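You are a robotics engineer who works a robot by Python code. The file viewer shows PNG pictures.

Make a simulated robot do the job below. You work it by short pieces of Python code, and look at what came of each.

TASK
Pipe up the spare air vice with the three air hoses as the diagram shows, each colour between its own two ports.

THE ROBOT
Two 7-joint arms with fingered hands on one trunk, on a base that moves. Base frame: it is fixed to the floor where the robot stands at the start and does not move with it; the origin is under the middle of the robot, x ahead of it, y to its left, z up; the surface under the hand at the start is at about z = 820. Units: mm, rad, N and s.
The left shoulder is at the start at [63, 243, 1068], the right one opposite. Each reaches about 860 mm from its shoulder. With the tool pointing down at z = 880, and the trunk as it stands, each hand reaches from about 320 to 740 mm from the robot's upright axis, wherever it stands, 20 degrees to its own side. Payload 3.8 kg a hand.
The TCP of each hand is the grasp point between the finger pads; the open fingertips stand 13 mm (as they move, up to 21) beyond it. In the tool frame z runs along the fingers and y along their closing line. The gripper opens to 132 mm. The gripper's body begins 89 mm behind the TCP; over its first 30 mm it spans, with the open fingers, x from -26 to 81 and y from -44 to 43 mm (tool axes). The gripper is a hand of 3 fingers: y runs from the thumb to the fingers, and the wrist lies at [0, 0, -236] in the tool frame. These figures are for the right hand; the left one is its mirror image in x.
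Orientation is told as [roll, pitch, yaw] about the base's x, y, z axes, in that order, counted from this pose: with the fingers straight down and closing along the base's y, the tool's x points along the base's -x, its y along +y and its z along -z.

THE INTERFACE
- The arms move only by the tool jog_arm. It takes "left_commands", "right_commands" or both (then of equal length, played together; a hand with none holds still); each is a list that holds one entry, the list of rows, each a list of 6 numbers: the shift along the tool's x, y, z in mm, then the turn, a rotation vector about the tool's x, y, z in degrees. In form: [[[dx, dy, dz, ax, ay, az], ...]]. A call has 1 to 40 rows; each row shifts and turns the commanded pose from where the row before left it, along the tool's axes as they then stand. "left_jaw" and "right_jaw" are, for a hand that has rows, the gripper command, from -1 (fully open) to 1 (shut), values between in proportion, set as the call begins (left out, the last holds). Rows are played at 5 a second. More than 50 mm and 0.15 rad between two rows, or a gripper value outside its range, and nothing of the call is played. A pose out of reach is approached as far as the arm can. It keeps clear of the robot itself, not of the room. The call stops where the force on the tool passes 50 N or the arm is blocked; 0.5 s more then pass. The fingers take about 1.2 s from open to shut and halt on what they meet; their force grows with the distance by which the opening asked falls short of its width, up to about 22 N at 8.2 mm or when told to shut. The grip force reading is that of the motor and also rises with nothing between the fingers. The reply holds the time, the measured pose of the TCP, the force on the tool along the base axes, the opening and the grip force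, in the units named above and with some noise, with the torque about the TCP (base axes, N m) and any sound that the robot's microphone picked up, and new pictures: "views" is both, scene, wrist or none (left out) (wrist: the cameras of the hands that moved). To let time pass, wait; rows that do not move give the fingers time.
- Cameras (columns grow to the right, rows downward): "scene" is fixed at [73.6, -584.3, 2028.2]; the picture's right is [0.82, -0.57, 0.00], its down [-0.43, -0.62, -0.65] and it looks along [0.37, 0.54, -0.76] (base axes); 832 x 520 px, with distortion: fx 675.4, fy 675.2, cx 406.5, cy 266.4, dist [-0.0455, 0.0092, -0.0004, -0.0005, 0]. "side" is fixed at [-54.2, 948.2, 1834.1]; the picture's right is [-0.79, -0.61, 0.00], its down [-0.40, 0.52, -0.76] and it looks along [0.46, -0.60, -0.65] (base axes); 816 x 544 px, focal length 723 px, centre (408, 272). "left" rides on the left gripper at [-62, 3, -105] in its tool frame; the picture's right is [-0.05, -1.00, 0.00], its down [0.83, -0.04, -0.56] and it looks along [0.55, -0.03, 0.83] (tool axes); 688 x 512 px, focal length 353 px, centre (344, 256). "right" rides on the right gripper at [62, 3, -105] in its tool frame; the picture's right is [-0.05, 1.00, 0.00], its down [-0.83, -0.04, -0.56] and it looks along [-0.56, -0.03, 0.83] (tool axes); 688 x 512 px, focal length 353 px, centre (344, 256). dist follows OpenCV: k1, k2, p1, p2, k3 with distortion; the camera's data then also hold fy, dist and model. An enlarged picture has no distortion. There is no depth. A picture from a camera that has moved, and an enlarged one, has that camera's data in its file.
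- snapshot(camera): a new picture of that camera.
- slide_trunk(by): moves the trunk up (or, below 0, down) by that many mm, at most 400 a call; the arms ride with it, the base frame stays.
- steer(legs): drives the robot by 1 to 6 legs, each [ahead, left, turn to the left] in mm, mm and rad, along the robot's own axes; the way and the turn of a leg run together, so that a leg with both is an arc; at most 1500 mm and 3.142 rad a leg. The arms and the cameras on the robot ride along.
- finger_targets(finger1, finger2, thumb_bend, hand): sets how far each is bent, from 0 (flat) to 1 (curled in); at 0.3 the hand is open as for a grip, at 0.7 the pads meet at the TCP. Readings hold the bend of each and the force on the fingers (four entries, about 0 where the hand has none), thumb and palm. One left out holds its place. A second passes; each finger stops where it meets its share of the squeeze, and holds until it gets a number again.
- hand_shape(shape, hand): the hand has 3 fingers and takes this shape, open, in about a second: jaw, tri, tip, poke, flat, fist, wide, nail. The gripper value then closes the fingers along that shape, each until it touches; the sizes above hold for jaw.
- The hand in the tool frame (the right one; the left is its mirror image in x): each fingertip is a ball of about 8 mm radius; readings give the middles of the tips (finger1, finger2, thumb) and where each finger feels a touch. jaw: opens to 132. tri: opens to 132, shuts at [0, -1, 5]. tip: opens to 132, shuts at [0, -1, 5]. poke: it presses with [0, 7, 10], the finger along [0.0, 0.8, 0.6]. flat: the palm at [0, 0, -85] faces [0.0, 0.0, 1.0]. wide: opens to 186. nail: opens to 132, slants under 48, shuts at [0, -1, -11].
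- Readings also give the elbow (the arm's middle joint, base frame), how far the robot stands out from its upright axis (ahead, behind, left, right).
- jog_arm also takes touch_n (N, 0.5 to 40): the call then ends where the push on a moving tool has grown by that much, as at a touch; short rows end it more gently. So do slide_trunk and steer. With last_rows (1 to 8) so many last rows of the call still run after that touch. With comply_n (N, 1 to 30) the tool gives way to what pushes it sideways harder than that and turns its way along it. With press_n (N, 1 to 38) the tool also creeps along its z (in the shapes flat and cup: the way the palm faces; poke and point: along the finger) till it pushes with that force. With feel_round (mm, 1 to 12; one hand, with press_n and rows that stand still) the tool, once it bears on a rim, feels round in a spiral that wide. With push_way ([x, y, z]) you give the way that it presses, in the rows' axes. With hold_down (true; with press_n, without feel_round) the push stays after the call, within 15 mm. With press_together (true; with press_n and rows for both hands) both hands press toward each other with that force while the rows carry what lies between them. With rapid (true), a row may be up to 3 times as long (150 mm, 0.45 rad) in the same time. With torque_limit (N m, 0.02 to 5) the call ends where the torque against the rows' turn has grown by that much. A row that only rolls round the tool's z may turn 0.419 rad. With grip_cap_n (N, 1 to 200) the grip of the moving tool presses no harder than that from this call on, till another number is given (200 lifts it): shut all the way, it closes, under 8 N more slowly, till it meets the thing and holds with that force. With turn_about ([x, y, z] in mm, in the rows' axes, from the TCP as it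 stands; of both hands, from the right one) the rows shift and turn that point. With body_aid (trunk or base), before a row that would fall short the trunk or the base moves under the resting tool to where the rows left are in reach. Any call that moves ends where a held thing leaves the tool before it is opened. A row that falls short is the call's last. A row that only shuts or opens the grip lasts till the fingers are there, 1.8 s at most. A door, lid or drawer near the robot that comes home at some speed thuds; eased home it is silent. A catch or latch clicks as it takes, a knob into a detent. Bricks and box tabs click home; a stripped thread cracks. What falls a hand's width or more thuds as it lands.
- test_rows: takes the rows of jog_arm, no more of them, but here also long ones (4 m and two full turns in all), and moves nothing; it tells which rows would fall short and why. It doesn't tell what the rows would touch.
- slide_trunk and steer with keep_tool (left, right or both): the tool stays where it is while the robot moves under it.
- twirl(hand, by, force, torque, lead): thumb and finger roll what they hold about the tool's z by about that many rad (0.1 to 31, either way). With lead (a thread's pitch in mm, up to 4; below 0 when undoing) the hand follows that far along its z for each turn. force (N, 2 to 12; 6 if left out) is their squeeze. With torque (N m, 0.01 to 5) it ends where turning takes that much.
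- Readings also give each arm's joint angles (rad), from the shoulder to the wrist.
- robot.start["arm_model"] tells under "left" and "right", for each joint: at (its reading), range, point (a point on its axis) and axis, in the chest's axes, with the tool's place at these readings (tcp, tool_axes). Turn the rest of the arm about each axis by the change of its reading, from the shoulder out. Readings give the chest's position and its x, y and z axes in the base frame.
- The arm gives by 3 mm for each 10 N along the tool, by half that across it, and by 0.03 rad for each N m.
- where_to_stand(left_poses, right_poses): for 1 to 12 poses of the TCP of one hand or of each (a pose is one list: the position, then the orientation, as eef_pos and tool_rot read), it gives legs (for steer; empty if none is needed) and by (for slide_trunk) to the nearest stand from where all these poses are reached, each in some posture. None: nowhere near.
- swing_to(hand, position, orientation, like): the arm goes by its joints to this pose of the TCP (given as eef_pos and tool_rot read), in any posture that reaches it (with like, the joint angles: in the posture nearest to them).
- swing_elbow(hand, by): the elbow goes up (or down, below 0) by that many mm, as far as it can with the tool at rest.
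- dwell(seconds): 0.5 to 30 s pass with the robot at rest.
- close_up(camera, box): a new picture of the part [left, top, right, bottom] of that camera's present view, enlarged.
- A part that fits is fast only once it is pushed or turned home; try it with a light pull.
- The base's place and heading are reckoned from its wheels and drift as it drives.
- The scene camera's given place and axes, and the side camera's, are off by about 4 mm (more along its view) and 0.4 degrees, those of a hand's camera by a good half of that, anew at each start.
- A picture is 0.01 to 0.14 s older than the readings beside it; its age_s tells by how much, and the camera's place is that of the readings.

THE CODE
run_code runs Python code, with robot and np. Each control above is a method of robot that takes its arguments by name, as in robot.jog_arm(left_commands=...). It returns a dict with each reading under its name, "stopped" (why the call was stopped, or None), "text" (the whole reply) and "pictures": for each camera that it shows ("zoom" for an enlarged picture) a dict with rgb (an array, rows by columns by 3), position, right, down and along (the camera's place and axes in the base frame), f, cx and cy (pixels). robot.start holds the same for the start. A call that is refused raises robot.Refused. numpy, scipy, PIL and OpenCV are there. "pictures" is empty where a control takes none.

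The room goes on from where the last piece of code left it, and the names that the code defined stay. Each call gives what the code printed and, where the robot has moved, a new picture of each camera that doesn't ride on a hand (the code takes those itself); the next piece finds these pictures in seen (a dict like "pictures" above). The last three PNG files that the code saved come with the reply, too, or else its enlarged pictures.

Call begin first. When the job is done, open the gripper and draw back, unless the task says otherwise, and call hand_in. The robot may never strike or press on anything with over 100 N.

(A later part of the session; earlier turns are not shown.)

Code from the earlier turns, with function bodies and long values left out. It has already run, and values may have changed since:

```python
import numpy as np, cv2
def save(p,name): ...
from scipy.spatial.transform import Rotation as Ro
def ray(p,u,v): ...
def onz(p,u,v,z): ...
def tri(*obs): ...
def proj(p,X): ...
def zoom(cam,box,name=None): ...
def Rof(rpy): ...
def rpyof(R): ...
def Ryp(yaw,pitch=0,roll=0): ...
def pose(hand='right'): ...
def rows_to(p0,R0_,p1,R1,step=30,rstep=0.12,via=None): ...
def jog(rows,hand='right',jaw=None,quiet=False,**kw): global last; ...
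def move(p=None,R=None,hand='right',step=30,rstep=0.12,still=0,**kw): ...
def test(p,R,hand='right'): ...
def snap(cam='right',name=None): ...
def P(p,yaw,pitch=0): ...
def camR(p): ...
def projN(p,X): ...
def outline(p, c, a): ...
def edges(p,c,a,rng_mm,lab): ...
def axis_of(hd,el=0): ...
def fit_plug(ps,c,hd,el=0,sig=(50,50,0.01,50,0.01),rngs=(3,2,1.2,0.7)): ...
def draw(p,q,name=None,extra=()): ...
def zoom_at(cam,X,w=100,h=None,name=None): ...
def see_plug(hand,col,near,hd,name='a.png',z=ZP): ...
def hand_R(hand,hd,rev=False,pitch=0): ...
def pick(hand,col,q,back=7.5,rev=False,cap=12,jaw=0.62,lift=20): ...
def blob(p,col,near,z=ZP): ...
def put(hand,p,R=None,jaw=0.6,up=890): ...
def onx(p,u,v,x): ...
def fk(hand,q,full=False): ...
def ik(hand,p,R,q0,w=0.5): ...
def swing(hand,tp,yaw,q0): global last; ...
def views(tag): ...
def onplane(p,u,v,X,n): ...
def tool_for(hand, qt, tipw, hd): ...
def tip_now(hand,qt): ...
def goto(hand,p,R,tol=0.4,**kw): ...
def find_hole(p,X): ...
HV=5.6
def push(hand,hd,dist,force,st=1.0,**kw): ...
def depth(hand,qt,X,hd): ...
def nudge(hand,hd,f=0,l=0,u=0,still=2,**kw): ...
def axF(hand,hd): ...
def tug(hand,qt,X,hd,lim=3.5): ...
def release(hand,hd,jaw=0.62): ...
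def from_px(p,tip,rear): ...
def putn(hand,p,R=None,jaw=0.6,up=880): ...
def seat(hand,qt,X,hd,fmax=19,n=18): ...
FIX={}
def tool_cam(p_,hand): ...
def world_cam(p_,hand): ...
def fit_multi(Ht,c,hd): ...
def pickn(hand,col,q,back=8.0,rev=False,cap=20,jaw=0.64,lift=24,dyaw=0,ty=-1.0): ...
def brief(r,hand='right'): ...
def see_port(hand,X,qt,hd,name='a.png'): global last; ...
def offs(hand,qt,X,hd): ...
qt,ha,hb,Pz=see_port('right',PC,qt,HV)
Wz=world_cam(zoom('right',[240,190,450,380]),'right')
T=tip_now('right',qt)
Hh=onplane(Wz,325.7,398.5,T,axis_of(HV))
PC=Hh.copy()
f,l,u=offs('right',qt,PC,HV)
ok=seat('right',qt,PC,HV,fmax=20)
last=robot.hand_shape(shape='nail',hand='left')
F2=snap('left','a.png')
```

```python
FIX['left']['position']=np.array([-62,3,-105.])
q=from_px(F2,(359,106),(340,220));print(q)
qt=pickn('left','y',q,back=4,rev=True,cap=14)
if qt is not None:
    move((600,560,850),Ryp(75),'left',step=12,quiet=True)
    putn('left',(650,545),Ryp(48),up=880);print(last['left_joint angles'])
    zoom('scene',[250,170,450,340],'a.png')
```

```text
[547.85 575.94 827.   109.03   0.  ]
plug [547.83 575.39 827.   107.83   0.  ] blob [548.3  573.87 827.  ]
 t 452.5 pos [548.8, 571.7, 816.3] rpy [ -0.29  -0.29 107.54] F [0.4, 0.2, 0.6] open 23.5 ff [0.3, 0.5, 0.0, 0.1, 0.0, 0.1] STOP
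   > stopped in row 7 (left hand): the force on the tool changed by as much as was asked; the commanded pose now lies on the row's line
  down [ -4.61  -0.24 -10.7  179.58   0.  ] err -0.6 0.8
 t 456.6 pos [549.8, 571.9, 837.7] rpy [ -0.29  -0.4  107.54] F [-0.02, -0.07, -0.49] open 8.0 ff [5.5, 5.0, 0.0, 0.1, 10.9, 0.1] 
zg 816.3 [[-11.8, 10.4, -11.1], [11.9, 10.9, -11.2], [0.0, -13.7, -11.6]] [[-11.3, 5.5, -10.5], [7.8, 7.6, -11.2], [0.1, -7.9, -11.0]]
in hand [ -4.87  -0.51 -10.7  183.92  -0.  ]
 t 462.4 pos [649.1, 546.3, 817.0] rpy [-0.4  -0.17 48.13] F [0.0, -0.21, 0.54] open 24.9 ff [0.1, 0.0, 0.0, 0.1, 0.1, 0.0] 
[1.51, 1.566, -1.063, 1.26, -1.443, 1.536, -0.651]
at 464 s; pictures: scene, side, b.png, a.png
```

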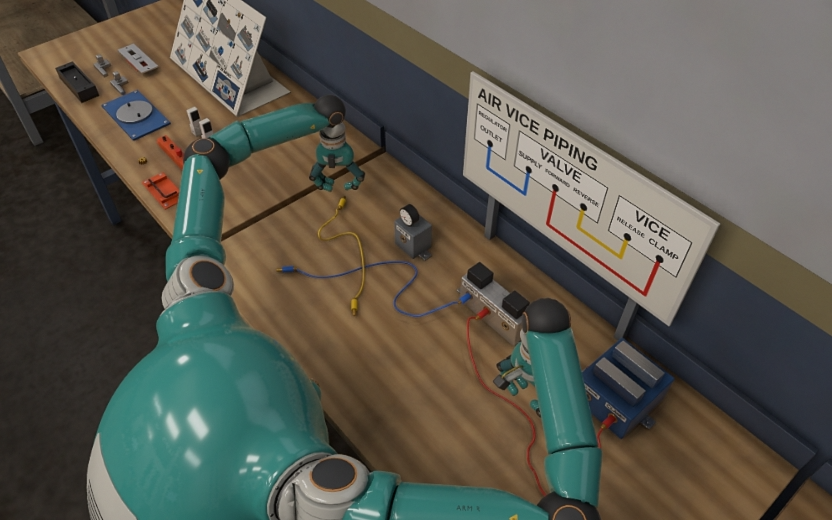

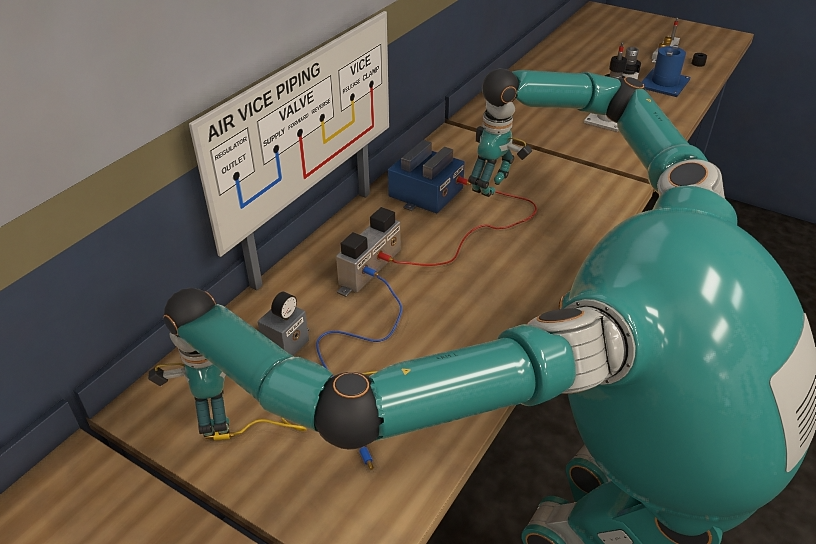

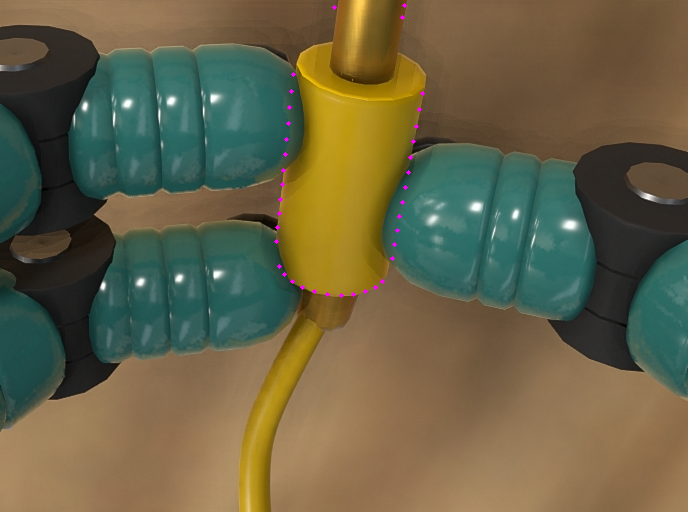

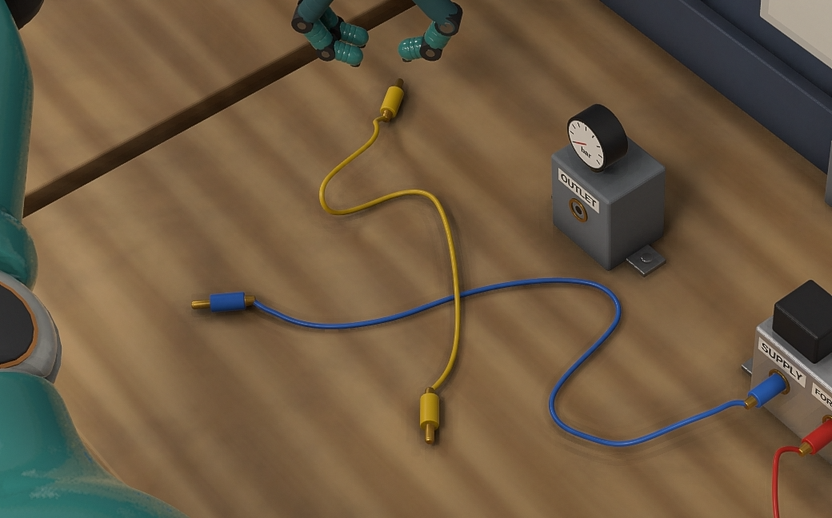

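```python
move((648,545,885),Ryp(135),'left',quiet=True)
move((645,540,865),Ryp(225),'left',still=3);print(last['left_joint angles'])
q=see_plug('left','y',(652,550),45,'c.png')
qtL=pickn('left','y',q,back=7.3,dyaw=-2,ty=0,lift=16)
```

```text
t 470.4 pos [645.2, 541.2, 864.0] rpy [   0.06   -0.4  -135.39] F [0.0, 0.2, 0.16] open 25.0 ff [0.0, 0.0, 0.1, 0.0, 0.1, 0.0] 
[1.464, 1.552, -1.07, 1.283, -1.442, 1.499, 2.452]
plug [655.65 545.41 827.    43.4    0.  ] blob [656.91 546.88 827.  ]
plug [655.73 546.73 827.    43.54   0.  ] blob [657.14 548.49 827.  ]
 t 475.6 pos [651.2, 540.2, 816.9] rpy [  -0.17    0.06 -138.48] F [-0.2, 0.5, 0.5] open 24.5 ff [0.5, 0.1, 0.0, 0.1, 0.0, 0.1] STOP
   > stopped in row 7 (left hand): the force on the tool changed by as much as was asked; the commanded pose now lies on the row's line
  down [  7.45  -1.69 -10.1   -1.93  -0.  ] err 0.2 -1.7
 t 478.8 pos [649.7, 541.1, 829.4] rpy [   0.17    0.11 -138.31] F [0.05, -0.01, -0.27] open 6.8 ff [7.8, 9.3, 0.0, 0.0, 17.3, 0.0] 
zg 815.9 [[-12.0, 10.2, -10.5], [11.6, 12.1, -10.6], [-0.2, -12.5, -13.4]] [[-10.9, 3.2, -11.5], [11.2, 4.7, -10.9], [1.6, -7.0, -11.9]]
in hand [  7.    -0.61 -11.1   -5.36  -0.  ]
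at 479 s; pictures: scene, side, c.png, a.png, b.png
```

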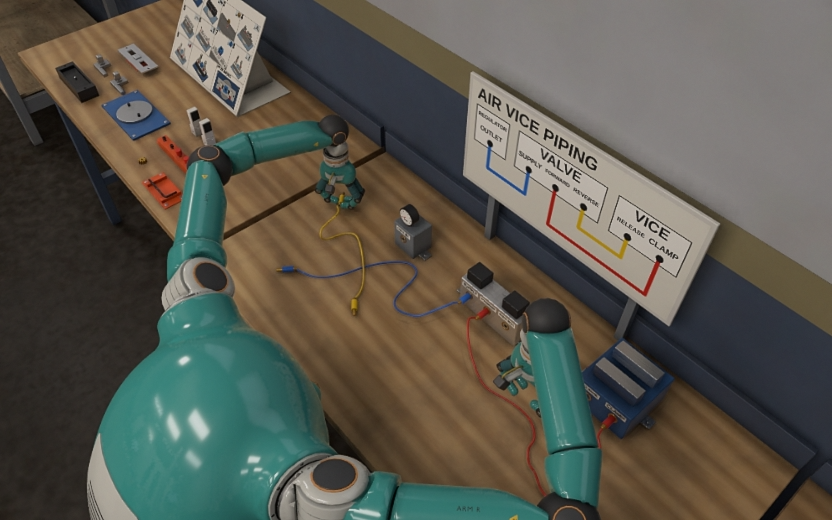

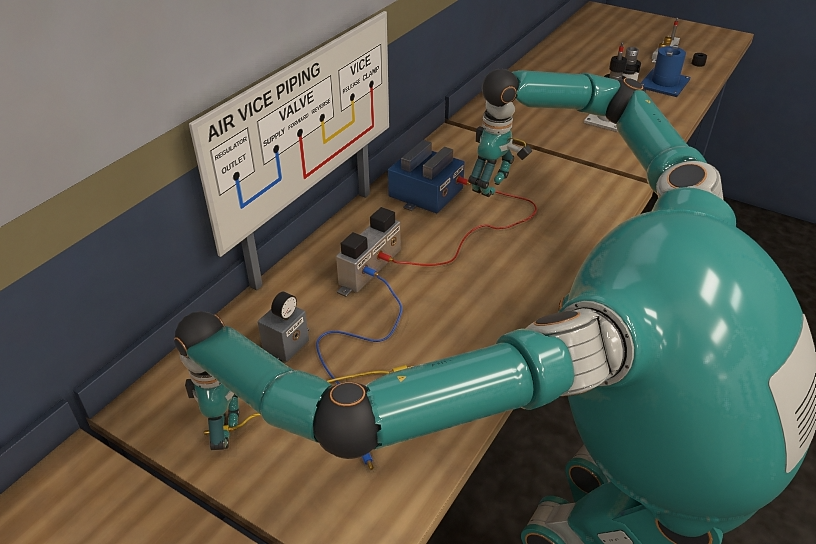

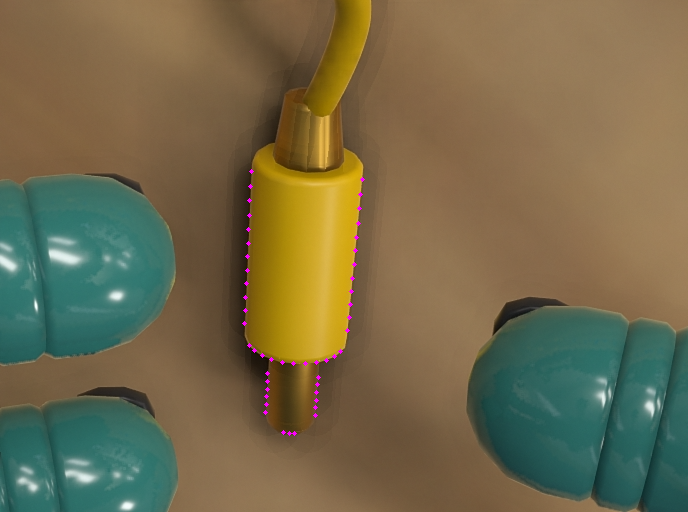

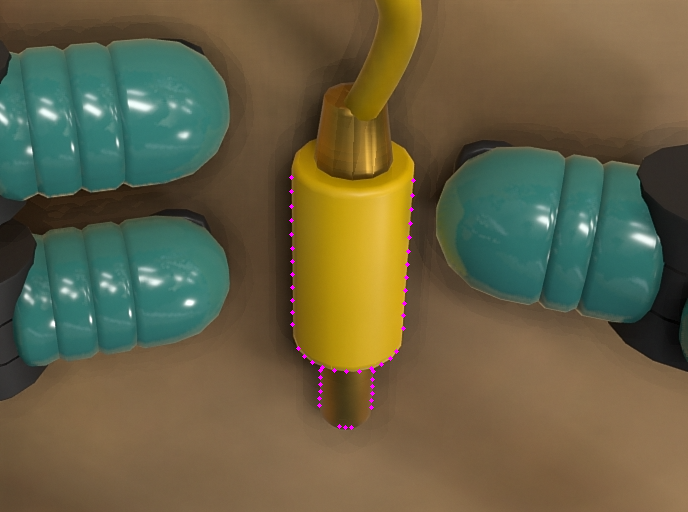

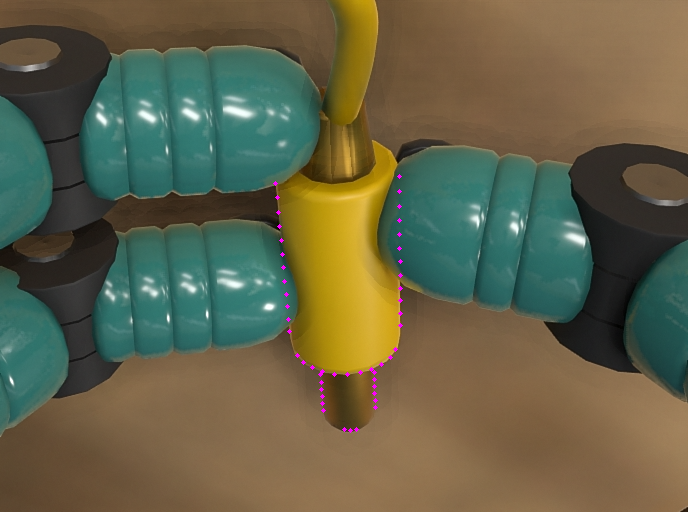

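```python
move((540,50,950),Ryp(-60),'right',jaw=0.64,quiet=True)
test((508,256,816),Ryp(-118),'right')
move((510,250,900),Ryp(-121),'right',quiet=True)
move((508,256,860),Ryp(-121),'right',step=15,still=3);print(last['right_joint angles'])
q=see_plug('right','y',(504,249),-121,'c.png')
qtR=pickn('right','y',q,back=7.6,dyaw=3,lift=16)
```

```text
every row is in reach
right fingertips at the last pose, as now bent (base frame): [[531.0, 260.0, 829.0], [520.0, 238.0, 829.0], [489.0, 268.0, 830.0]]
 t 484.7 pos [509.0, 255.9, 860.1] rpy [  -0.23    0.   -121.18] F [0.03, 0.1, -0.05] open 24.6 ff [0.0, 0.0, 0.0, 0.0, 0.0, 0.0] 
[2.161, -0.012, -1.312, 1.093, 1.611, -1.55, 2.105]
plug [ 503.81  249.45  827.   -122.28    0.  ] blob [502.7  248.07 827.  ]
plug [ 503.6   248.28  827.   -122.2     0.  ] blob [502.05 246.68 827.  ]
 t 489.8 pos [507.2, 254.0, 817.3] rpy [  -0.17    0.11 -119.12] F [-0.3, 0.3, 0.5] open 24.6 ff [0.3, 0.2, 0.0, 0.0, 0.1, 0.0] STOP
   > stopped in row 7 (right hand): the force on the tool changed by as much as was asked; the commanded pose now lies on the row's lin
  down [  -8.29   -0.21   -9.7  -176.96   -0.  ] err -0.7 0.8
 t 493.0 pos [508.2, 253.2, 832.4] rpy [  -0.17    0.11 -119.12] F [-0.07, -0.47, -0.14] open 6.4 ff [6.3, 9.2, 0.1, 0.0, 17.5, 0.0] 
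zg 816.5 [[12.4, 9.4, -10.9], [-12.4, 11.6, -10.9], [-0.9, -13.5, -13.6]] [[10.3, 2.8, -11.7], [-11.0, 6.4, -10.9], [0.0, -7.9, -11.1]]
in hand [  -8.1    -1.95  -10.5  -179.71   -0.  ]
at 493 s; pictures: scene, side, c.png, a.png, b.png
```

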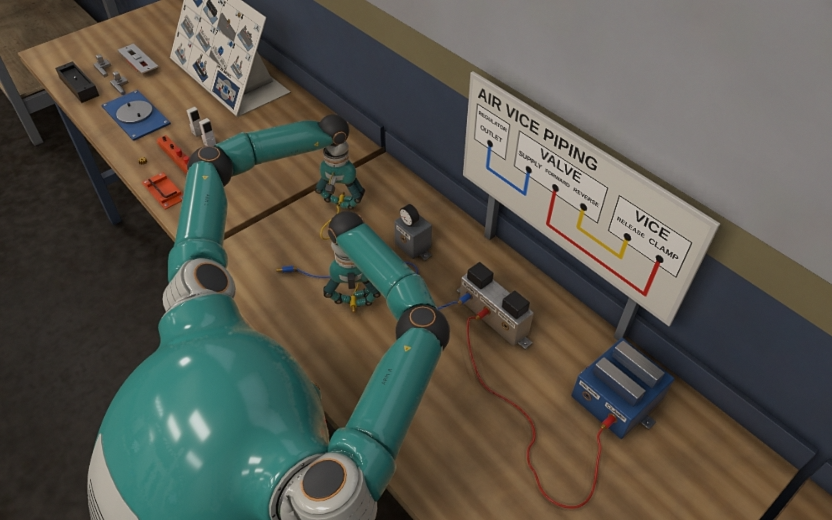

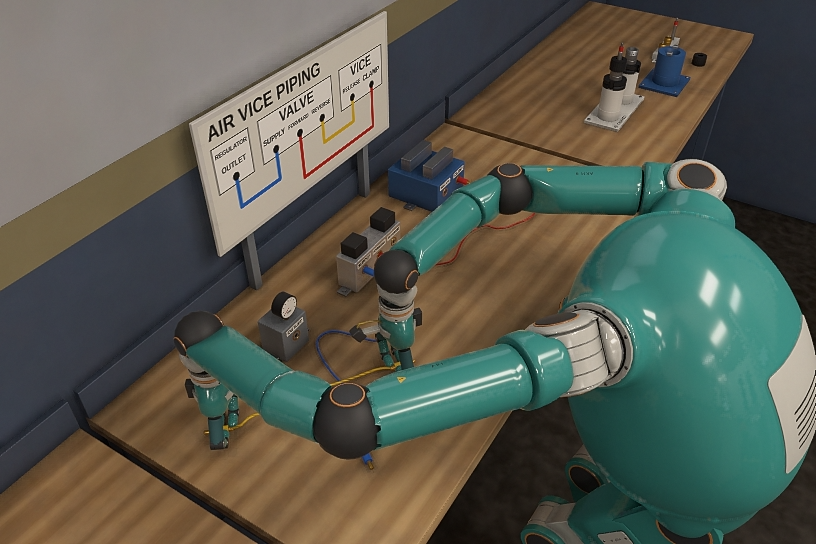

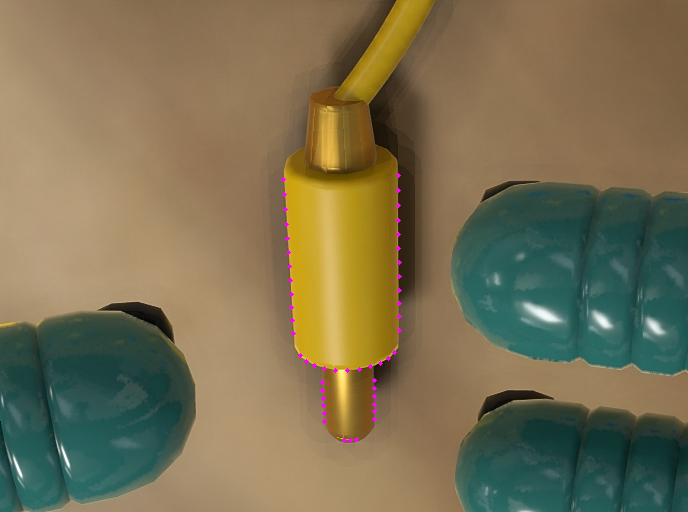

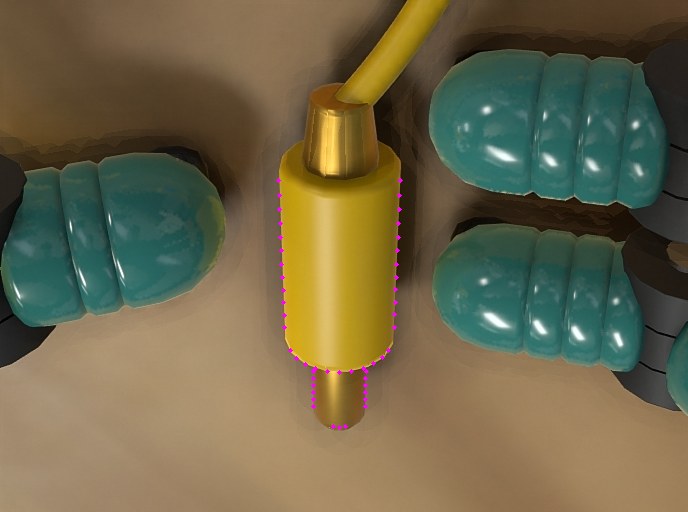

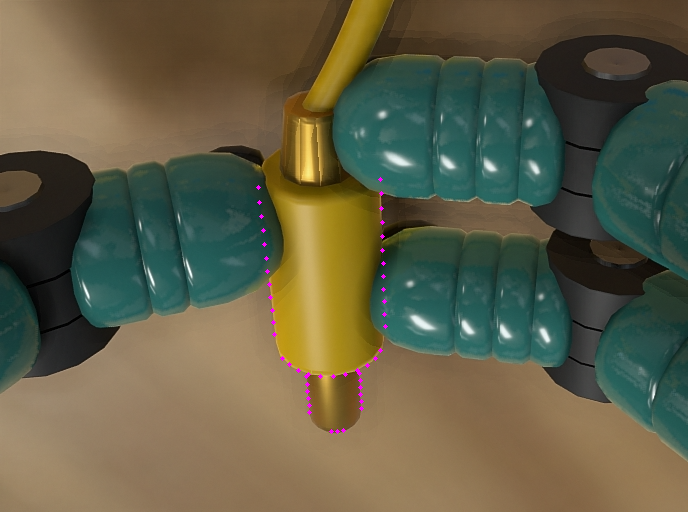

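```python
def move2(pl,Rl,pr,Rr,step=15,rstep=0.1,still=0,**kw):
    global last
    out={};n=1
    for h,p,R in(('left',pl,Rl),('right',pr,Rr)):
        p0,R0_=pose(h);n=max(n,len(rows_to(p0,R0_,np.array(p,float),R,step,rstep)))
    for h,p,R in(('left',pl,Rl),('right',pr,Rr)):
        p0,Rc=pose(h);rv=Ro.from_matrix(Rc.T@R).as_rotvec();rows=[]
        for i in range(n):
            rows.append(list(map(float,Rc.T@((np.array(p)-p0)/n)))+list(map(float,np.degrees(rv/n))));Rc=Rc@Ro.from_rotvec(rv/n).as_matrix()
        out[h+'_commands']=[rows+[[0]*6]*still]
    last=robot.jog_arm(**out,**kw);brief(last,'left');brief(last,'right');print(last['left_joint angles'],last['right_joint angles'])
    return not last['stopped'] and 'out of reach' not in last['text']
ok=move2((590,535,980),Ryp(212),(525,185,980),Ryp(-90))
ok=ok and move2((580,330,1000),Ryp(192),(555,-20,1000),Ryp(-50))
ok=ok and move2((610,110,985),Ryp(172),(610,-200,975),Ryp(-5),still=2)
zoom('scene',[330,220,690,470],'a.png');zoom('side',[300,140,600,360],'b.png')
```

```text
t 495.7 pos [589.2, 535.4, 981.3] rpy [  -0.4    -0.11 -148.05] F [0.1, -0.1, -0.1] open 6.7 ff [7.5, 9.3, 0.0, 0.1, 16.9, 0.0] 
 t 495.7 pos [523.3, 187.0, 980.2] rpy [  0.    -0.34 -90.01] F [0.1, 0.5, -0.5] open 6.1 ff [6.5, 9.1, 0.0, 0.0, 17.3, 0.0] 
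[1.581, 1.772, -0.92, 1.482, -1.361, 1.759, 2.302] [2.258, 0.236, -1.147, 1.311, 1.719, -1.756, 1.593]
 t 499.3 pos [581.1, 328.8, 1000.8] rpy [   0.29    0.11 -168.05] F [-0.3, -0.3, -0.2] open 6.7 ff [7.4, 9.1, 0.1, 0.0, 16.9, 0.0] 
 t 499.3 pos [554.6, -19.6, 998.8] rpy [  0.4   -0.11 -50.08] F [-0.2, 0.5, -0.9] open 6.2 ff [6.3, 9.0, 0.0, 0.1, 17.1, 0.1] 
[1.761, 1.515, -0.855, 1.876, -1.304, 1.854, 2.634] [2.128, 0.864, -1.115, 1.833, 1.847, -1.766, 0.796]
 t 502.8 pos [609.0, 109.8, 983.9] rpy [ -0.06   0.   172.06] F [-0.08, -0.03, -0.2] open 6.7 ff [7.3, 9.1, 0.0, 0.1, 16.8, 0.0] 
 t 502.8 pos [612.3, -199.0, 974.5] rpy [-0.11  0.17 -4.93] F [-0.02, -0.15, -0.03] open 6.2 ff [6.2, 8.9, 0.1, 0.0, 17.1, 0.0] 
[2.046, 0.939, -1.15, 1.716, -1.365, 1.751, 2.695] [1.85, 1.258, -1.014, 1.817, 1.758, -1.791, -0.464]
at 503 s; pictures: scene, side, a.png, b.png
```

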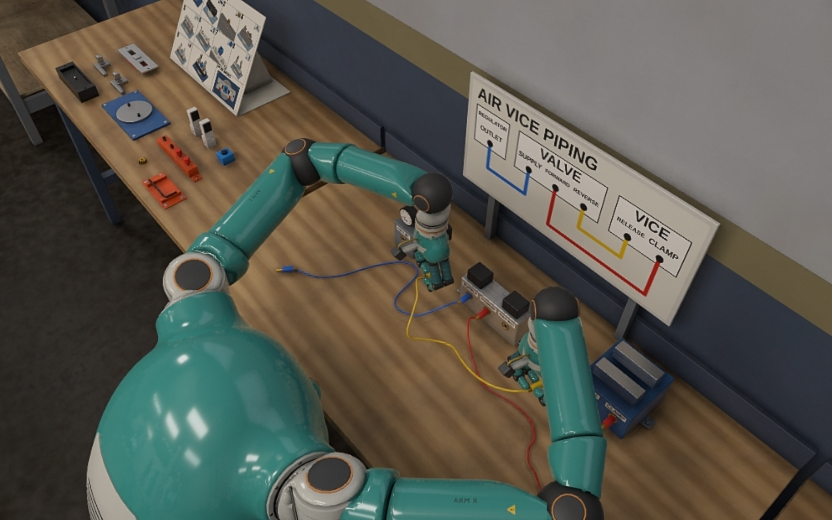

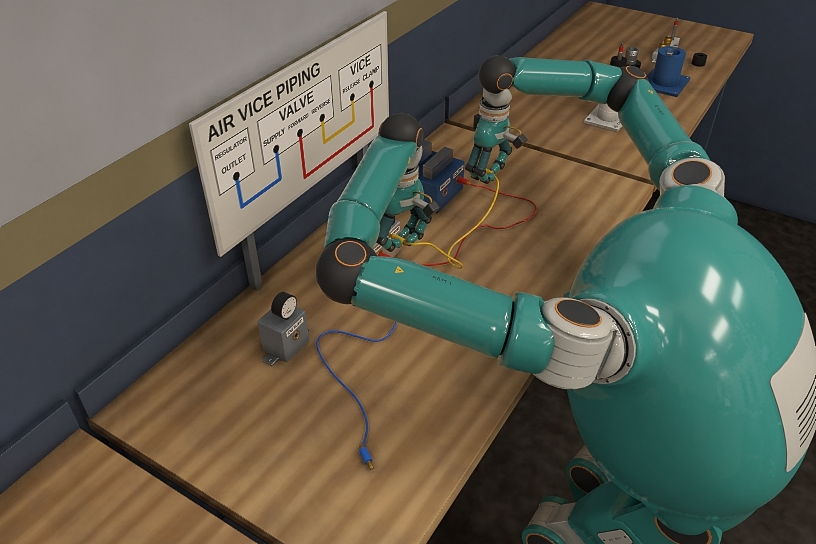

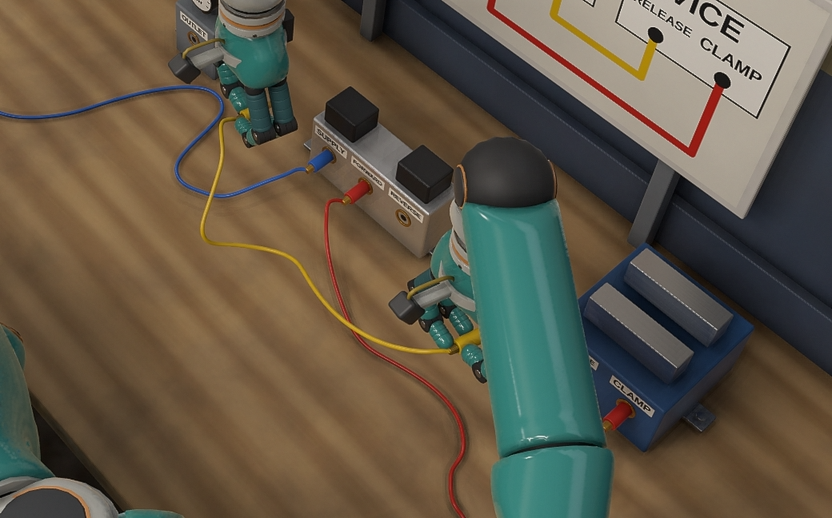

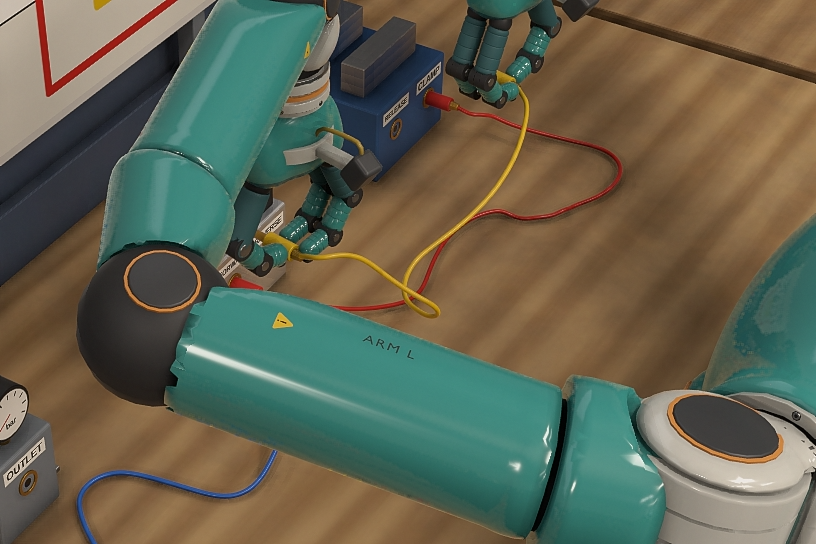

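```python
PR=np.array([748.1,-231.2,865.4]);PV=np.array([725.6,-10.5,865.])
Ht=tool_cam(zoom('right',[220,180,470,366]),'right');qtR=fit_plug(Ht,np.array([qtR[0]+0.6,qtR[1],-11.3]),qtR[3],0,sig=(5,5,0.01,10,0.01));print(qtR)
pl,Rl=tool_for('left',qtL,PV-45*axis_of(HV)+[0,0,45],HV);pr,Rr=tool_for('right',qtR,PR-35*axis_of(HV)+[0,0,25],HV)
move2(pl,Rl,pr,Rr)
p,R=tool_for('right',qtR,PR-10*axis_of(HV),HV);goto('right',p,R,step=8,tol=0.8)
qtR,ha,hb,Pz=see_port('right',PR,qtR,HV);depth('right',qtR,ha,HV)
```

```text
[  -7.18   -1.94  -11.3  -179.7    -0.  ]
 t 505.5 pos [648.2, -19.3, 898.7] rpy [  -0.06    0.17 -179.85] F [0.6, 0.0, -0.1] open 6.7 ff [7.2, 9.1, 0.0, 0.0, 16.8, 0.1] 
 t 505.5 pos [676.4, -237.5, 878.5] rpy [0.11 0.06 5.56] F [0.0, 0.8, -0.2] open 6.2 ff [6.3, 8.8, 0.0, 0.0, 16.9, 0.1] 
[2.087, 0.545, -1.312, 1.339, -1.475, 1.599, 2.82] [1.71, 1.199, -1.056, 1.593, 1.585, -1.658, -0.88]
 t 509.1 pos [703.4, -233.7, 854.5] rpy [0.06 0.   6.07] F [0.0, -0.2, 0.39] open 6.2 ff [6.3, 8.9, 0.0, 0.0, 17.0, 0.0] 
in hand [  -7.2    -1.89  -11.3  -179.65   -0.  ] hole px [341.54 255.26] size 7.8 5.9 on plane [ 748.18 -232.03  865.2 ] on z [ 747.95 -232.04  865.4 ] tip [ 738.62 -231.93  865.9 ]
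   depth -9.5 lateral 1.0 up 0.7
at 510 s; pictures: scene, side, a.png
```

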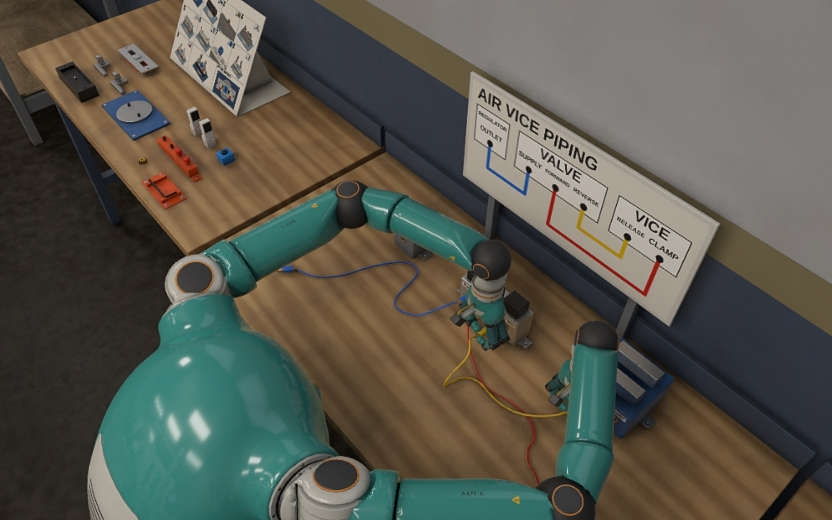

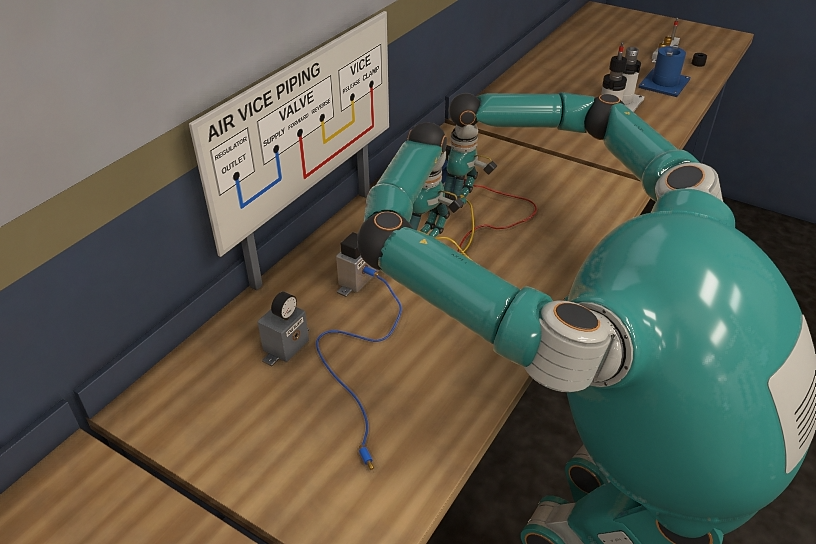

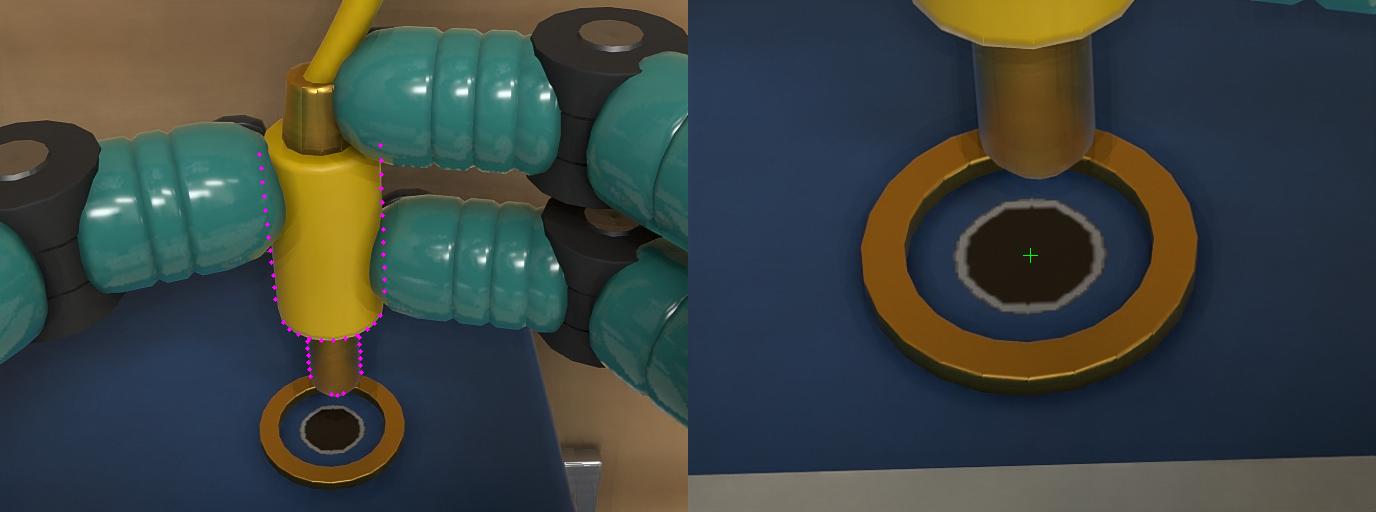

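```python
def approach(hand,qt,X,hd):
    for i in range(10):
        f,l,u=offs(hand,qt,X,hd)
        if f>-3.2 and max(abs(l),abs(u))<0.7: break
        nudge(hand,hd,float(np.clip(-2.2-f,0,3)),-0.6*l,-0.6*u,quiet=True)
    depth(hand,qt,X,hd)
    push(hand,hd,8,3.5,quiet=True);depth(hand,qt,X,hd)
PR=ha.copy();approach('right',qtR,PR,HV)
zoom('right',[240,190,450,380],'b.png')
```

```text
depth -1.2 lateral 0.1 up 0.3
 t 513.9 pos [718.3, -233.1, 855.1] rpy [ 0.11 -0.11  6.13] F [-0.6, 0.1, 0.3] open 6.2 ff [6.2, 9.2, 0.0, 0.0, 17.4, 0.0] STOP
   > stopped in row 8 (right hand): the force on the tool changed by as much as was asked; the commanded pose now lies on the row's lin
   depth 5.4 lateral 0.1 up 1.3
at 514 s; pictures: scene, side, b.png
```

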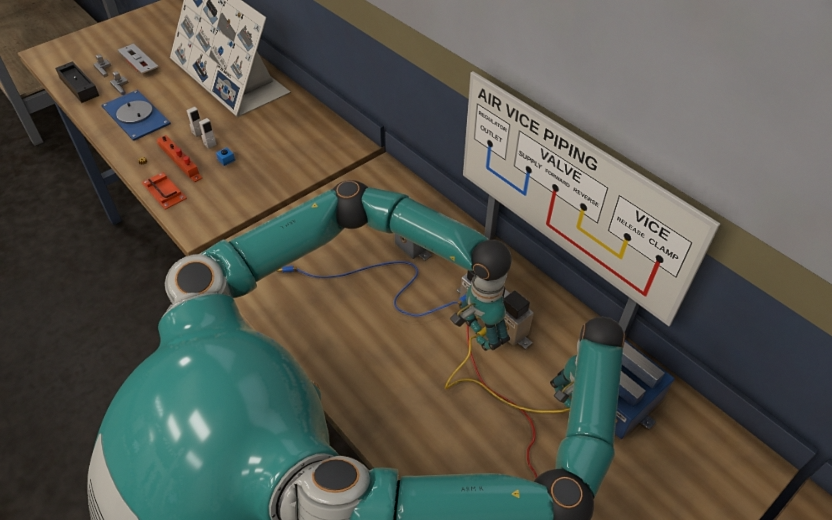

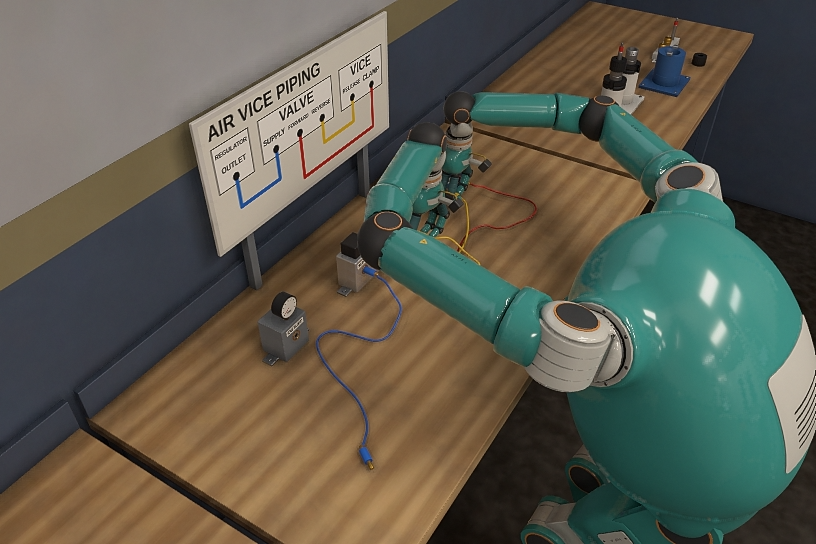

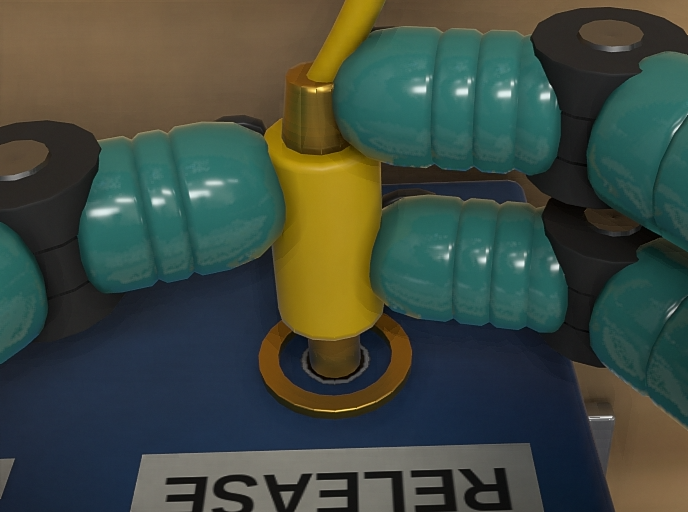

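```python
ok=seat('right',qtR,PR,HV,fmax=20);print(ok)
if ok:
    nudge('right',HV,1.0)
    zoom('right',[240,190,450,380],'a.png')
    tug('right',qtR,PR,HV)
zoom('right',[240,190,450,380],'b.png')
```

```text
F -3.2 side 0.3 up 0.4 depth 5.6 [6.4, 9.2, 0.0, 0.0, 17.7, 0.0] []
   F -4.5 side 0.3 up 0.4 depth 4.5 [6.5, 9.5, 0.0, 0.0, 17.4, 0.0] []
   F -3.5 side 1.0 up 0.3 depth 7.5 [6.4, 10.0, 0.0, 0.1, 17.2, 0.0] []
   F -5.2 side 0.1 up -0.0 depth 8.7 [6.6, 9.4, 0.0, 0.1, 17.4, 0.0] []
   F -6.5 side 0.3 up 0.8 depth 8.1 [6.7, 9.5, 0.1, 0.0, 17.9, 0.0] []
   F -9.3 side 0.2 up 0.8 depth 8.1 [7.2, 10.0, 0.0, 0.1, 17.5, 0.0] []
   F -10.1 side -0.0 up 0.7 depth 8.5 [7.4, 9.3, 0.1, 0.0, 17.8, 0.1] []
   F -12.7 side 0.3 up 0.8 depth 10.4 [8.0, 9.7, 0.1, 0.1, 17.6, 0.0] []
   F -12.1 side 0.3 up 1.5 depth 13.0 [7.9, 9.5, 0.1, 0.0, 17.6, 0.0] []
   F -11.3 side 0.5 up 1.0 depth 14.8 [8.0, 9.9, 0.1, 0.1, 17.6, 0.0] ['heard: snap']
True
 t 521.6 pos [727.5, -232.3, 855.3] rpy [0.11 0.17 6.19] F [-12.79, -0.78, 0.69] open 6.4 ff [8.3, 10.7, 0.1, 0.0, 17.7, 0.1] 
   F -8.7 depth 14.5 []
   F -4.3 depth 14.2 []
   F -1.0 depth 14.8 []
   F -0.5 depth 14.8 []
   F 3.0 depth 14.6 []
   F 7.0 depth 14.4 []
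at 526 s; pictures: scene, side, a.png, b.png
```

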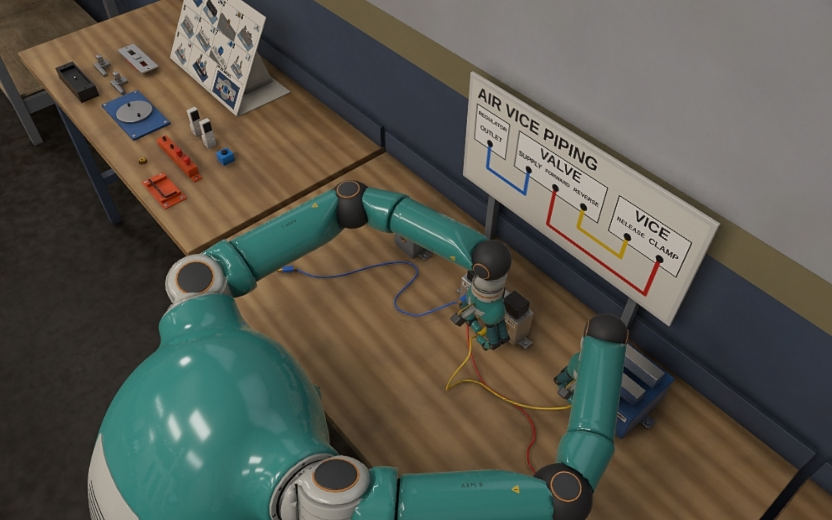

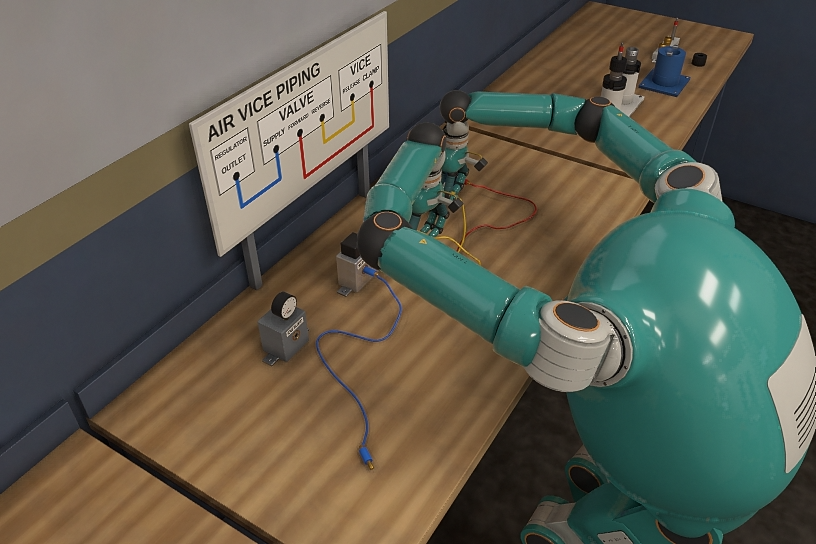

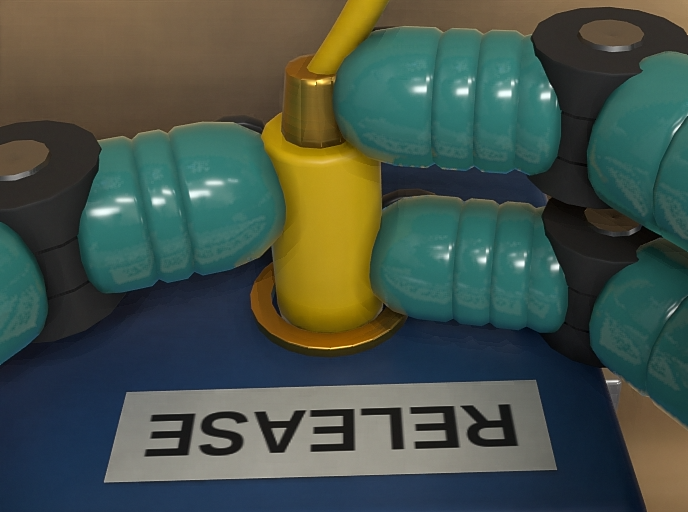

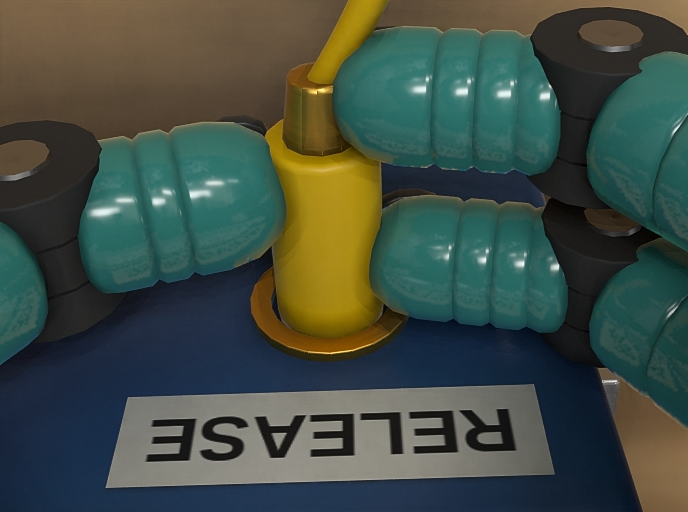

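```python
release('right',HV)
zoom_at('right',PR,80,name='b.png')
move((600,-330,980),Ryp(5),'right',quiet=True)
PV=np.array([725.5,-10.1,865.])
Ht=tool_cam(zoom('left',[220,180,470,366]),'left');qtL=fit_plug(Ht,np.array([qtL[0]-0.2,qtL[1],-11.4]),qtL[3],0,sig=(5,5,0.01,10,0.01));print(qtL)
p,R=tool_for('left',qtL,PV-14*axis_of(HV)+[0,0,22],HV);move(p,R,'left',step=10,quiet=True)
p,R=tool_for('left',qtL,PV-10*axis_of(HV),HV);goto('left',p,R,step=6,tol=0.8)
qtL,ha,hb,Pz=see_port('left',PV,qtL,HV);depth('left',qtL,ha,HV);print(last['left_joint angles'])
snap('left','c.png')
```

```text
t 528.0 pos [726.2, -231.7, 853.3] rpy [ 0.11 -0.06  6.13] F [0.47, -0.02, 0.66] open 24.9 ff [0.0, 0.0, 0.0, 0.0, 0.0, 0.1] 
 t 531.4 pos [683.0, -236.2, 917.6] rpy [ 0.11 -0.17  6.02] F [-0.2, -0.1, 0.0] open 24.9 ff [0.0, 0.0, 0.0, 0.0, 0.0, 0.0] 
[  6.45  -0.69 -11.4   -4.64  -0.  ]
 t 537.8 pos [680.3, -14.4, 853.9] rpy [  -0.11   -0.17 -178.71] F [0.28, 0.01, 0.35] open 6.7 ff [7.2, 9.1, 0.0, 0.1, 16.6, 0.0] 
in hand [  6.35  -0.66 -11.4   -5.24  -0.  ] hole px [358.99 254.28] size 8.0 6.2 on plane [725.46  -9.74 864.25] on z [724.62  -9.81 865.  ] tip [714.59 -10.34 865.1 ]
   depth -10.9 lateral 0.5 up 0.9
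[2.035, 0.487, -1.347, 1.173, -1.52, 1.548, 2.716]
at 538 s; pictures: scene, side, b.png, a.png, c.png
```

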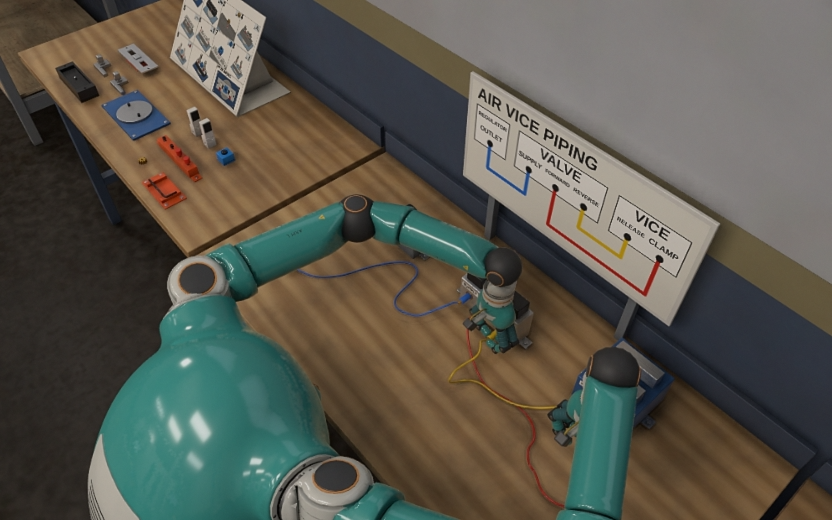

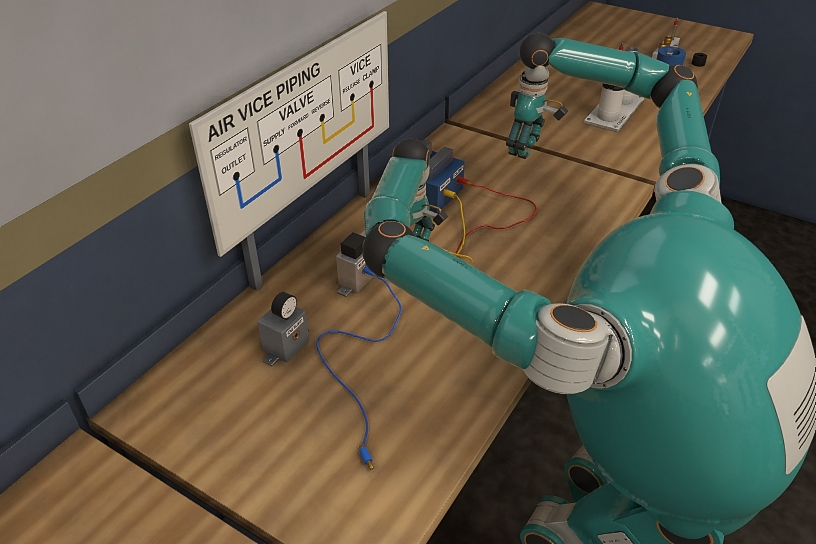

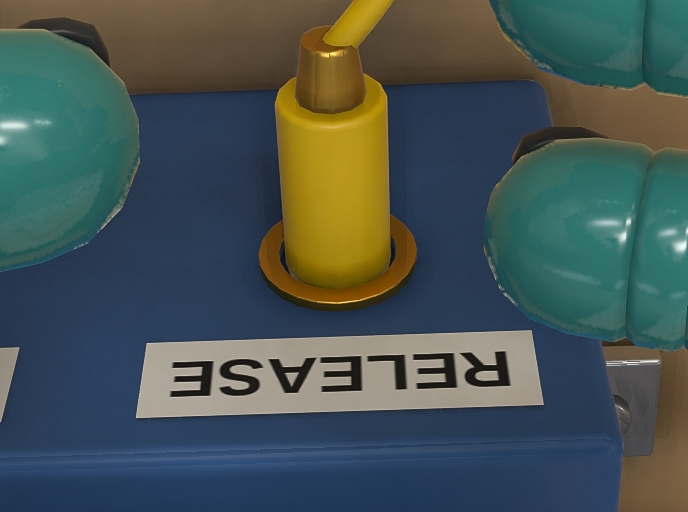

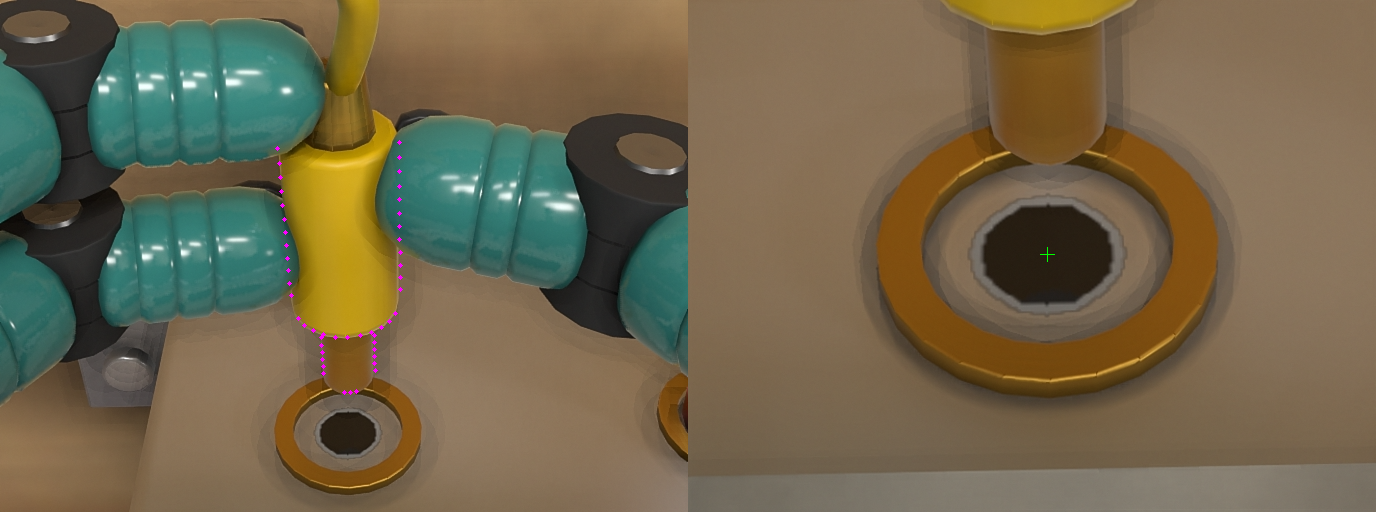

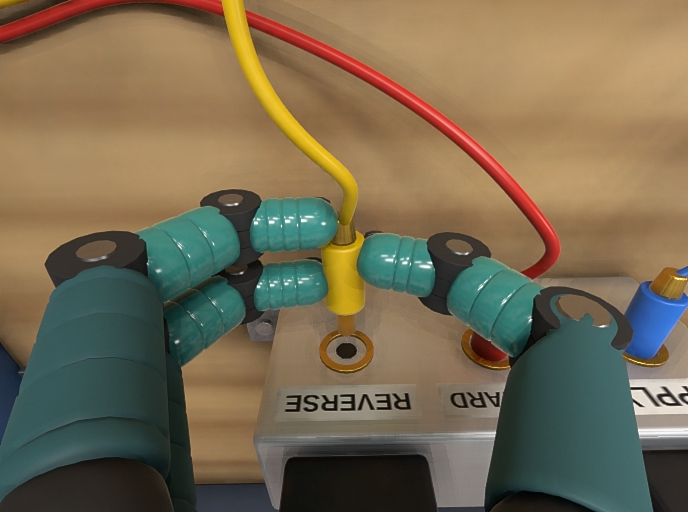

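```python
PV=(ha+hb)/2;approach('left',qtL,PV,HV)
zoom('left',[240,190,450,380],'b.png')
```

```text
depth -0.5 lateral -0.2 up 0.1
 t 544.3 pos [692.8, -14.6, 853.1] rpy [  -0.11   -0.06 -178.65] F [-0.3, 1.3, 0.5] open 6.6 ff [7.3, 9.3, 0.0, 0.1, 18.5, 0.0] STOP
   > stopped in row 6 (left hand): the force on the tool changed by as much as was asked; the commanded pose now lies on the row's line
   depth 1.8 lateral -1.0 up -0.2
at 544 s; pictures: scene, side, b.png
```

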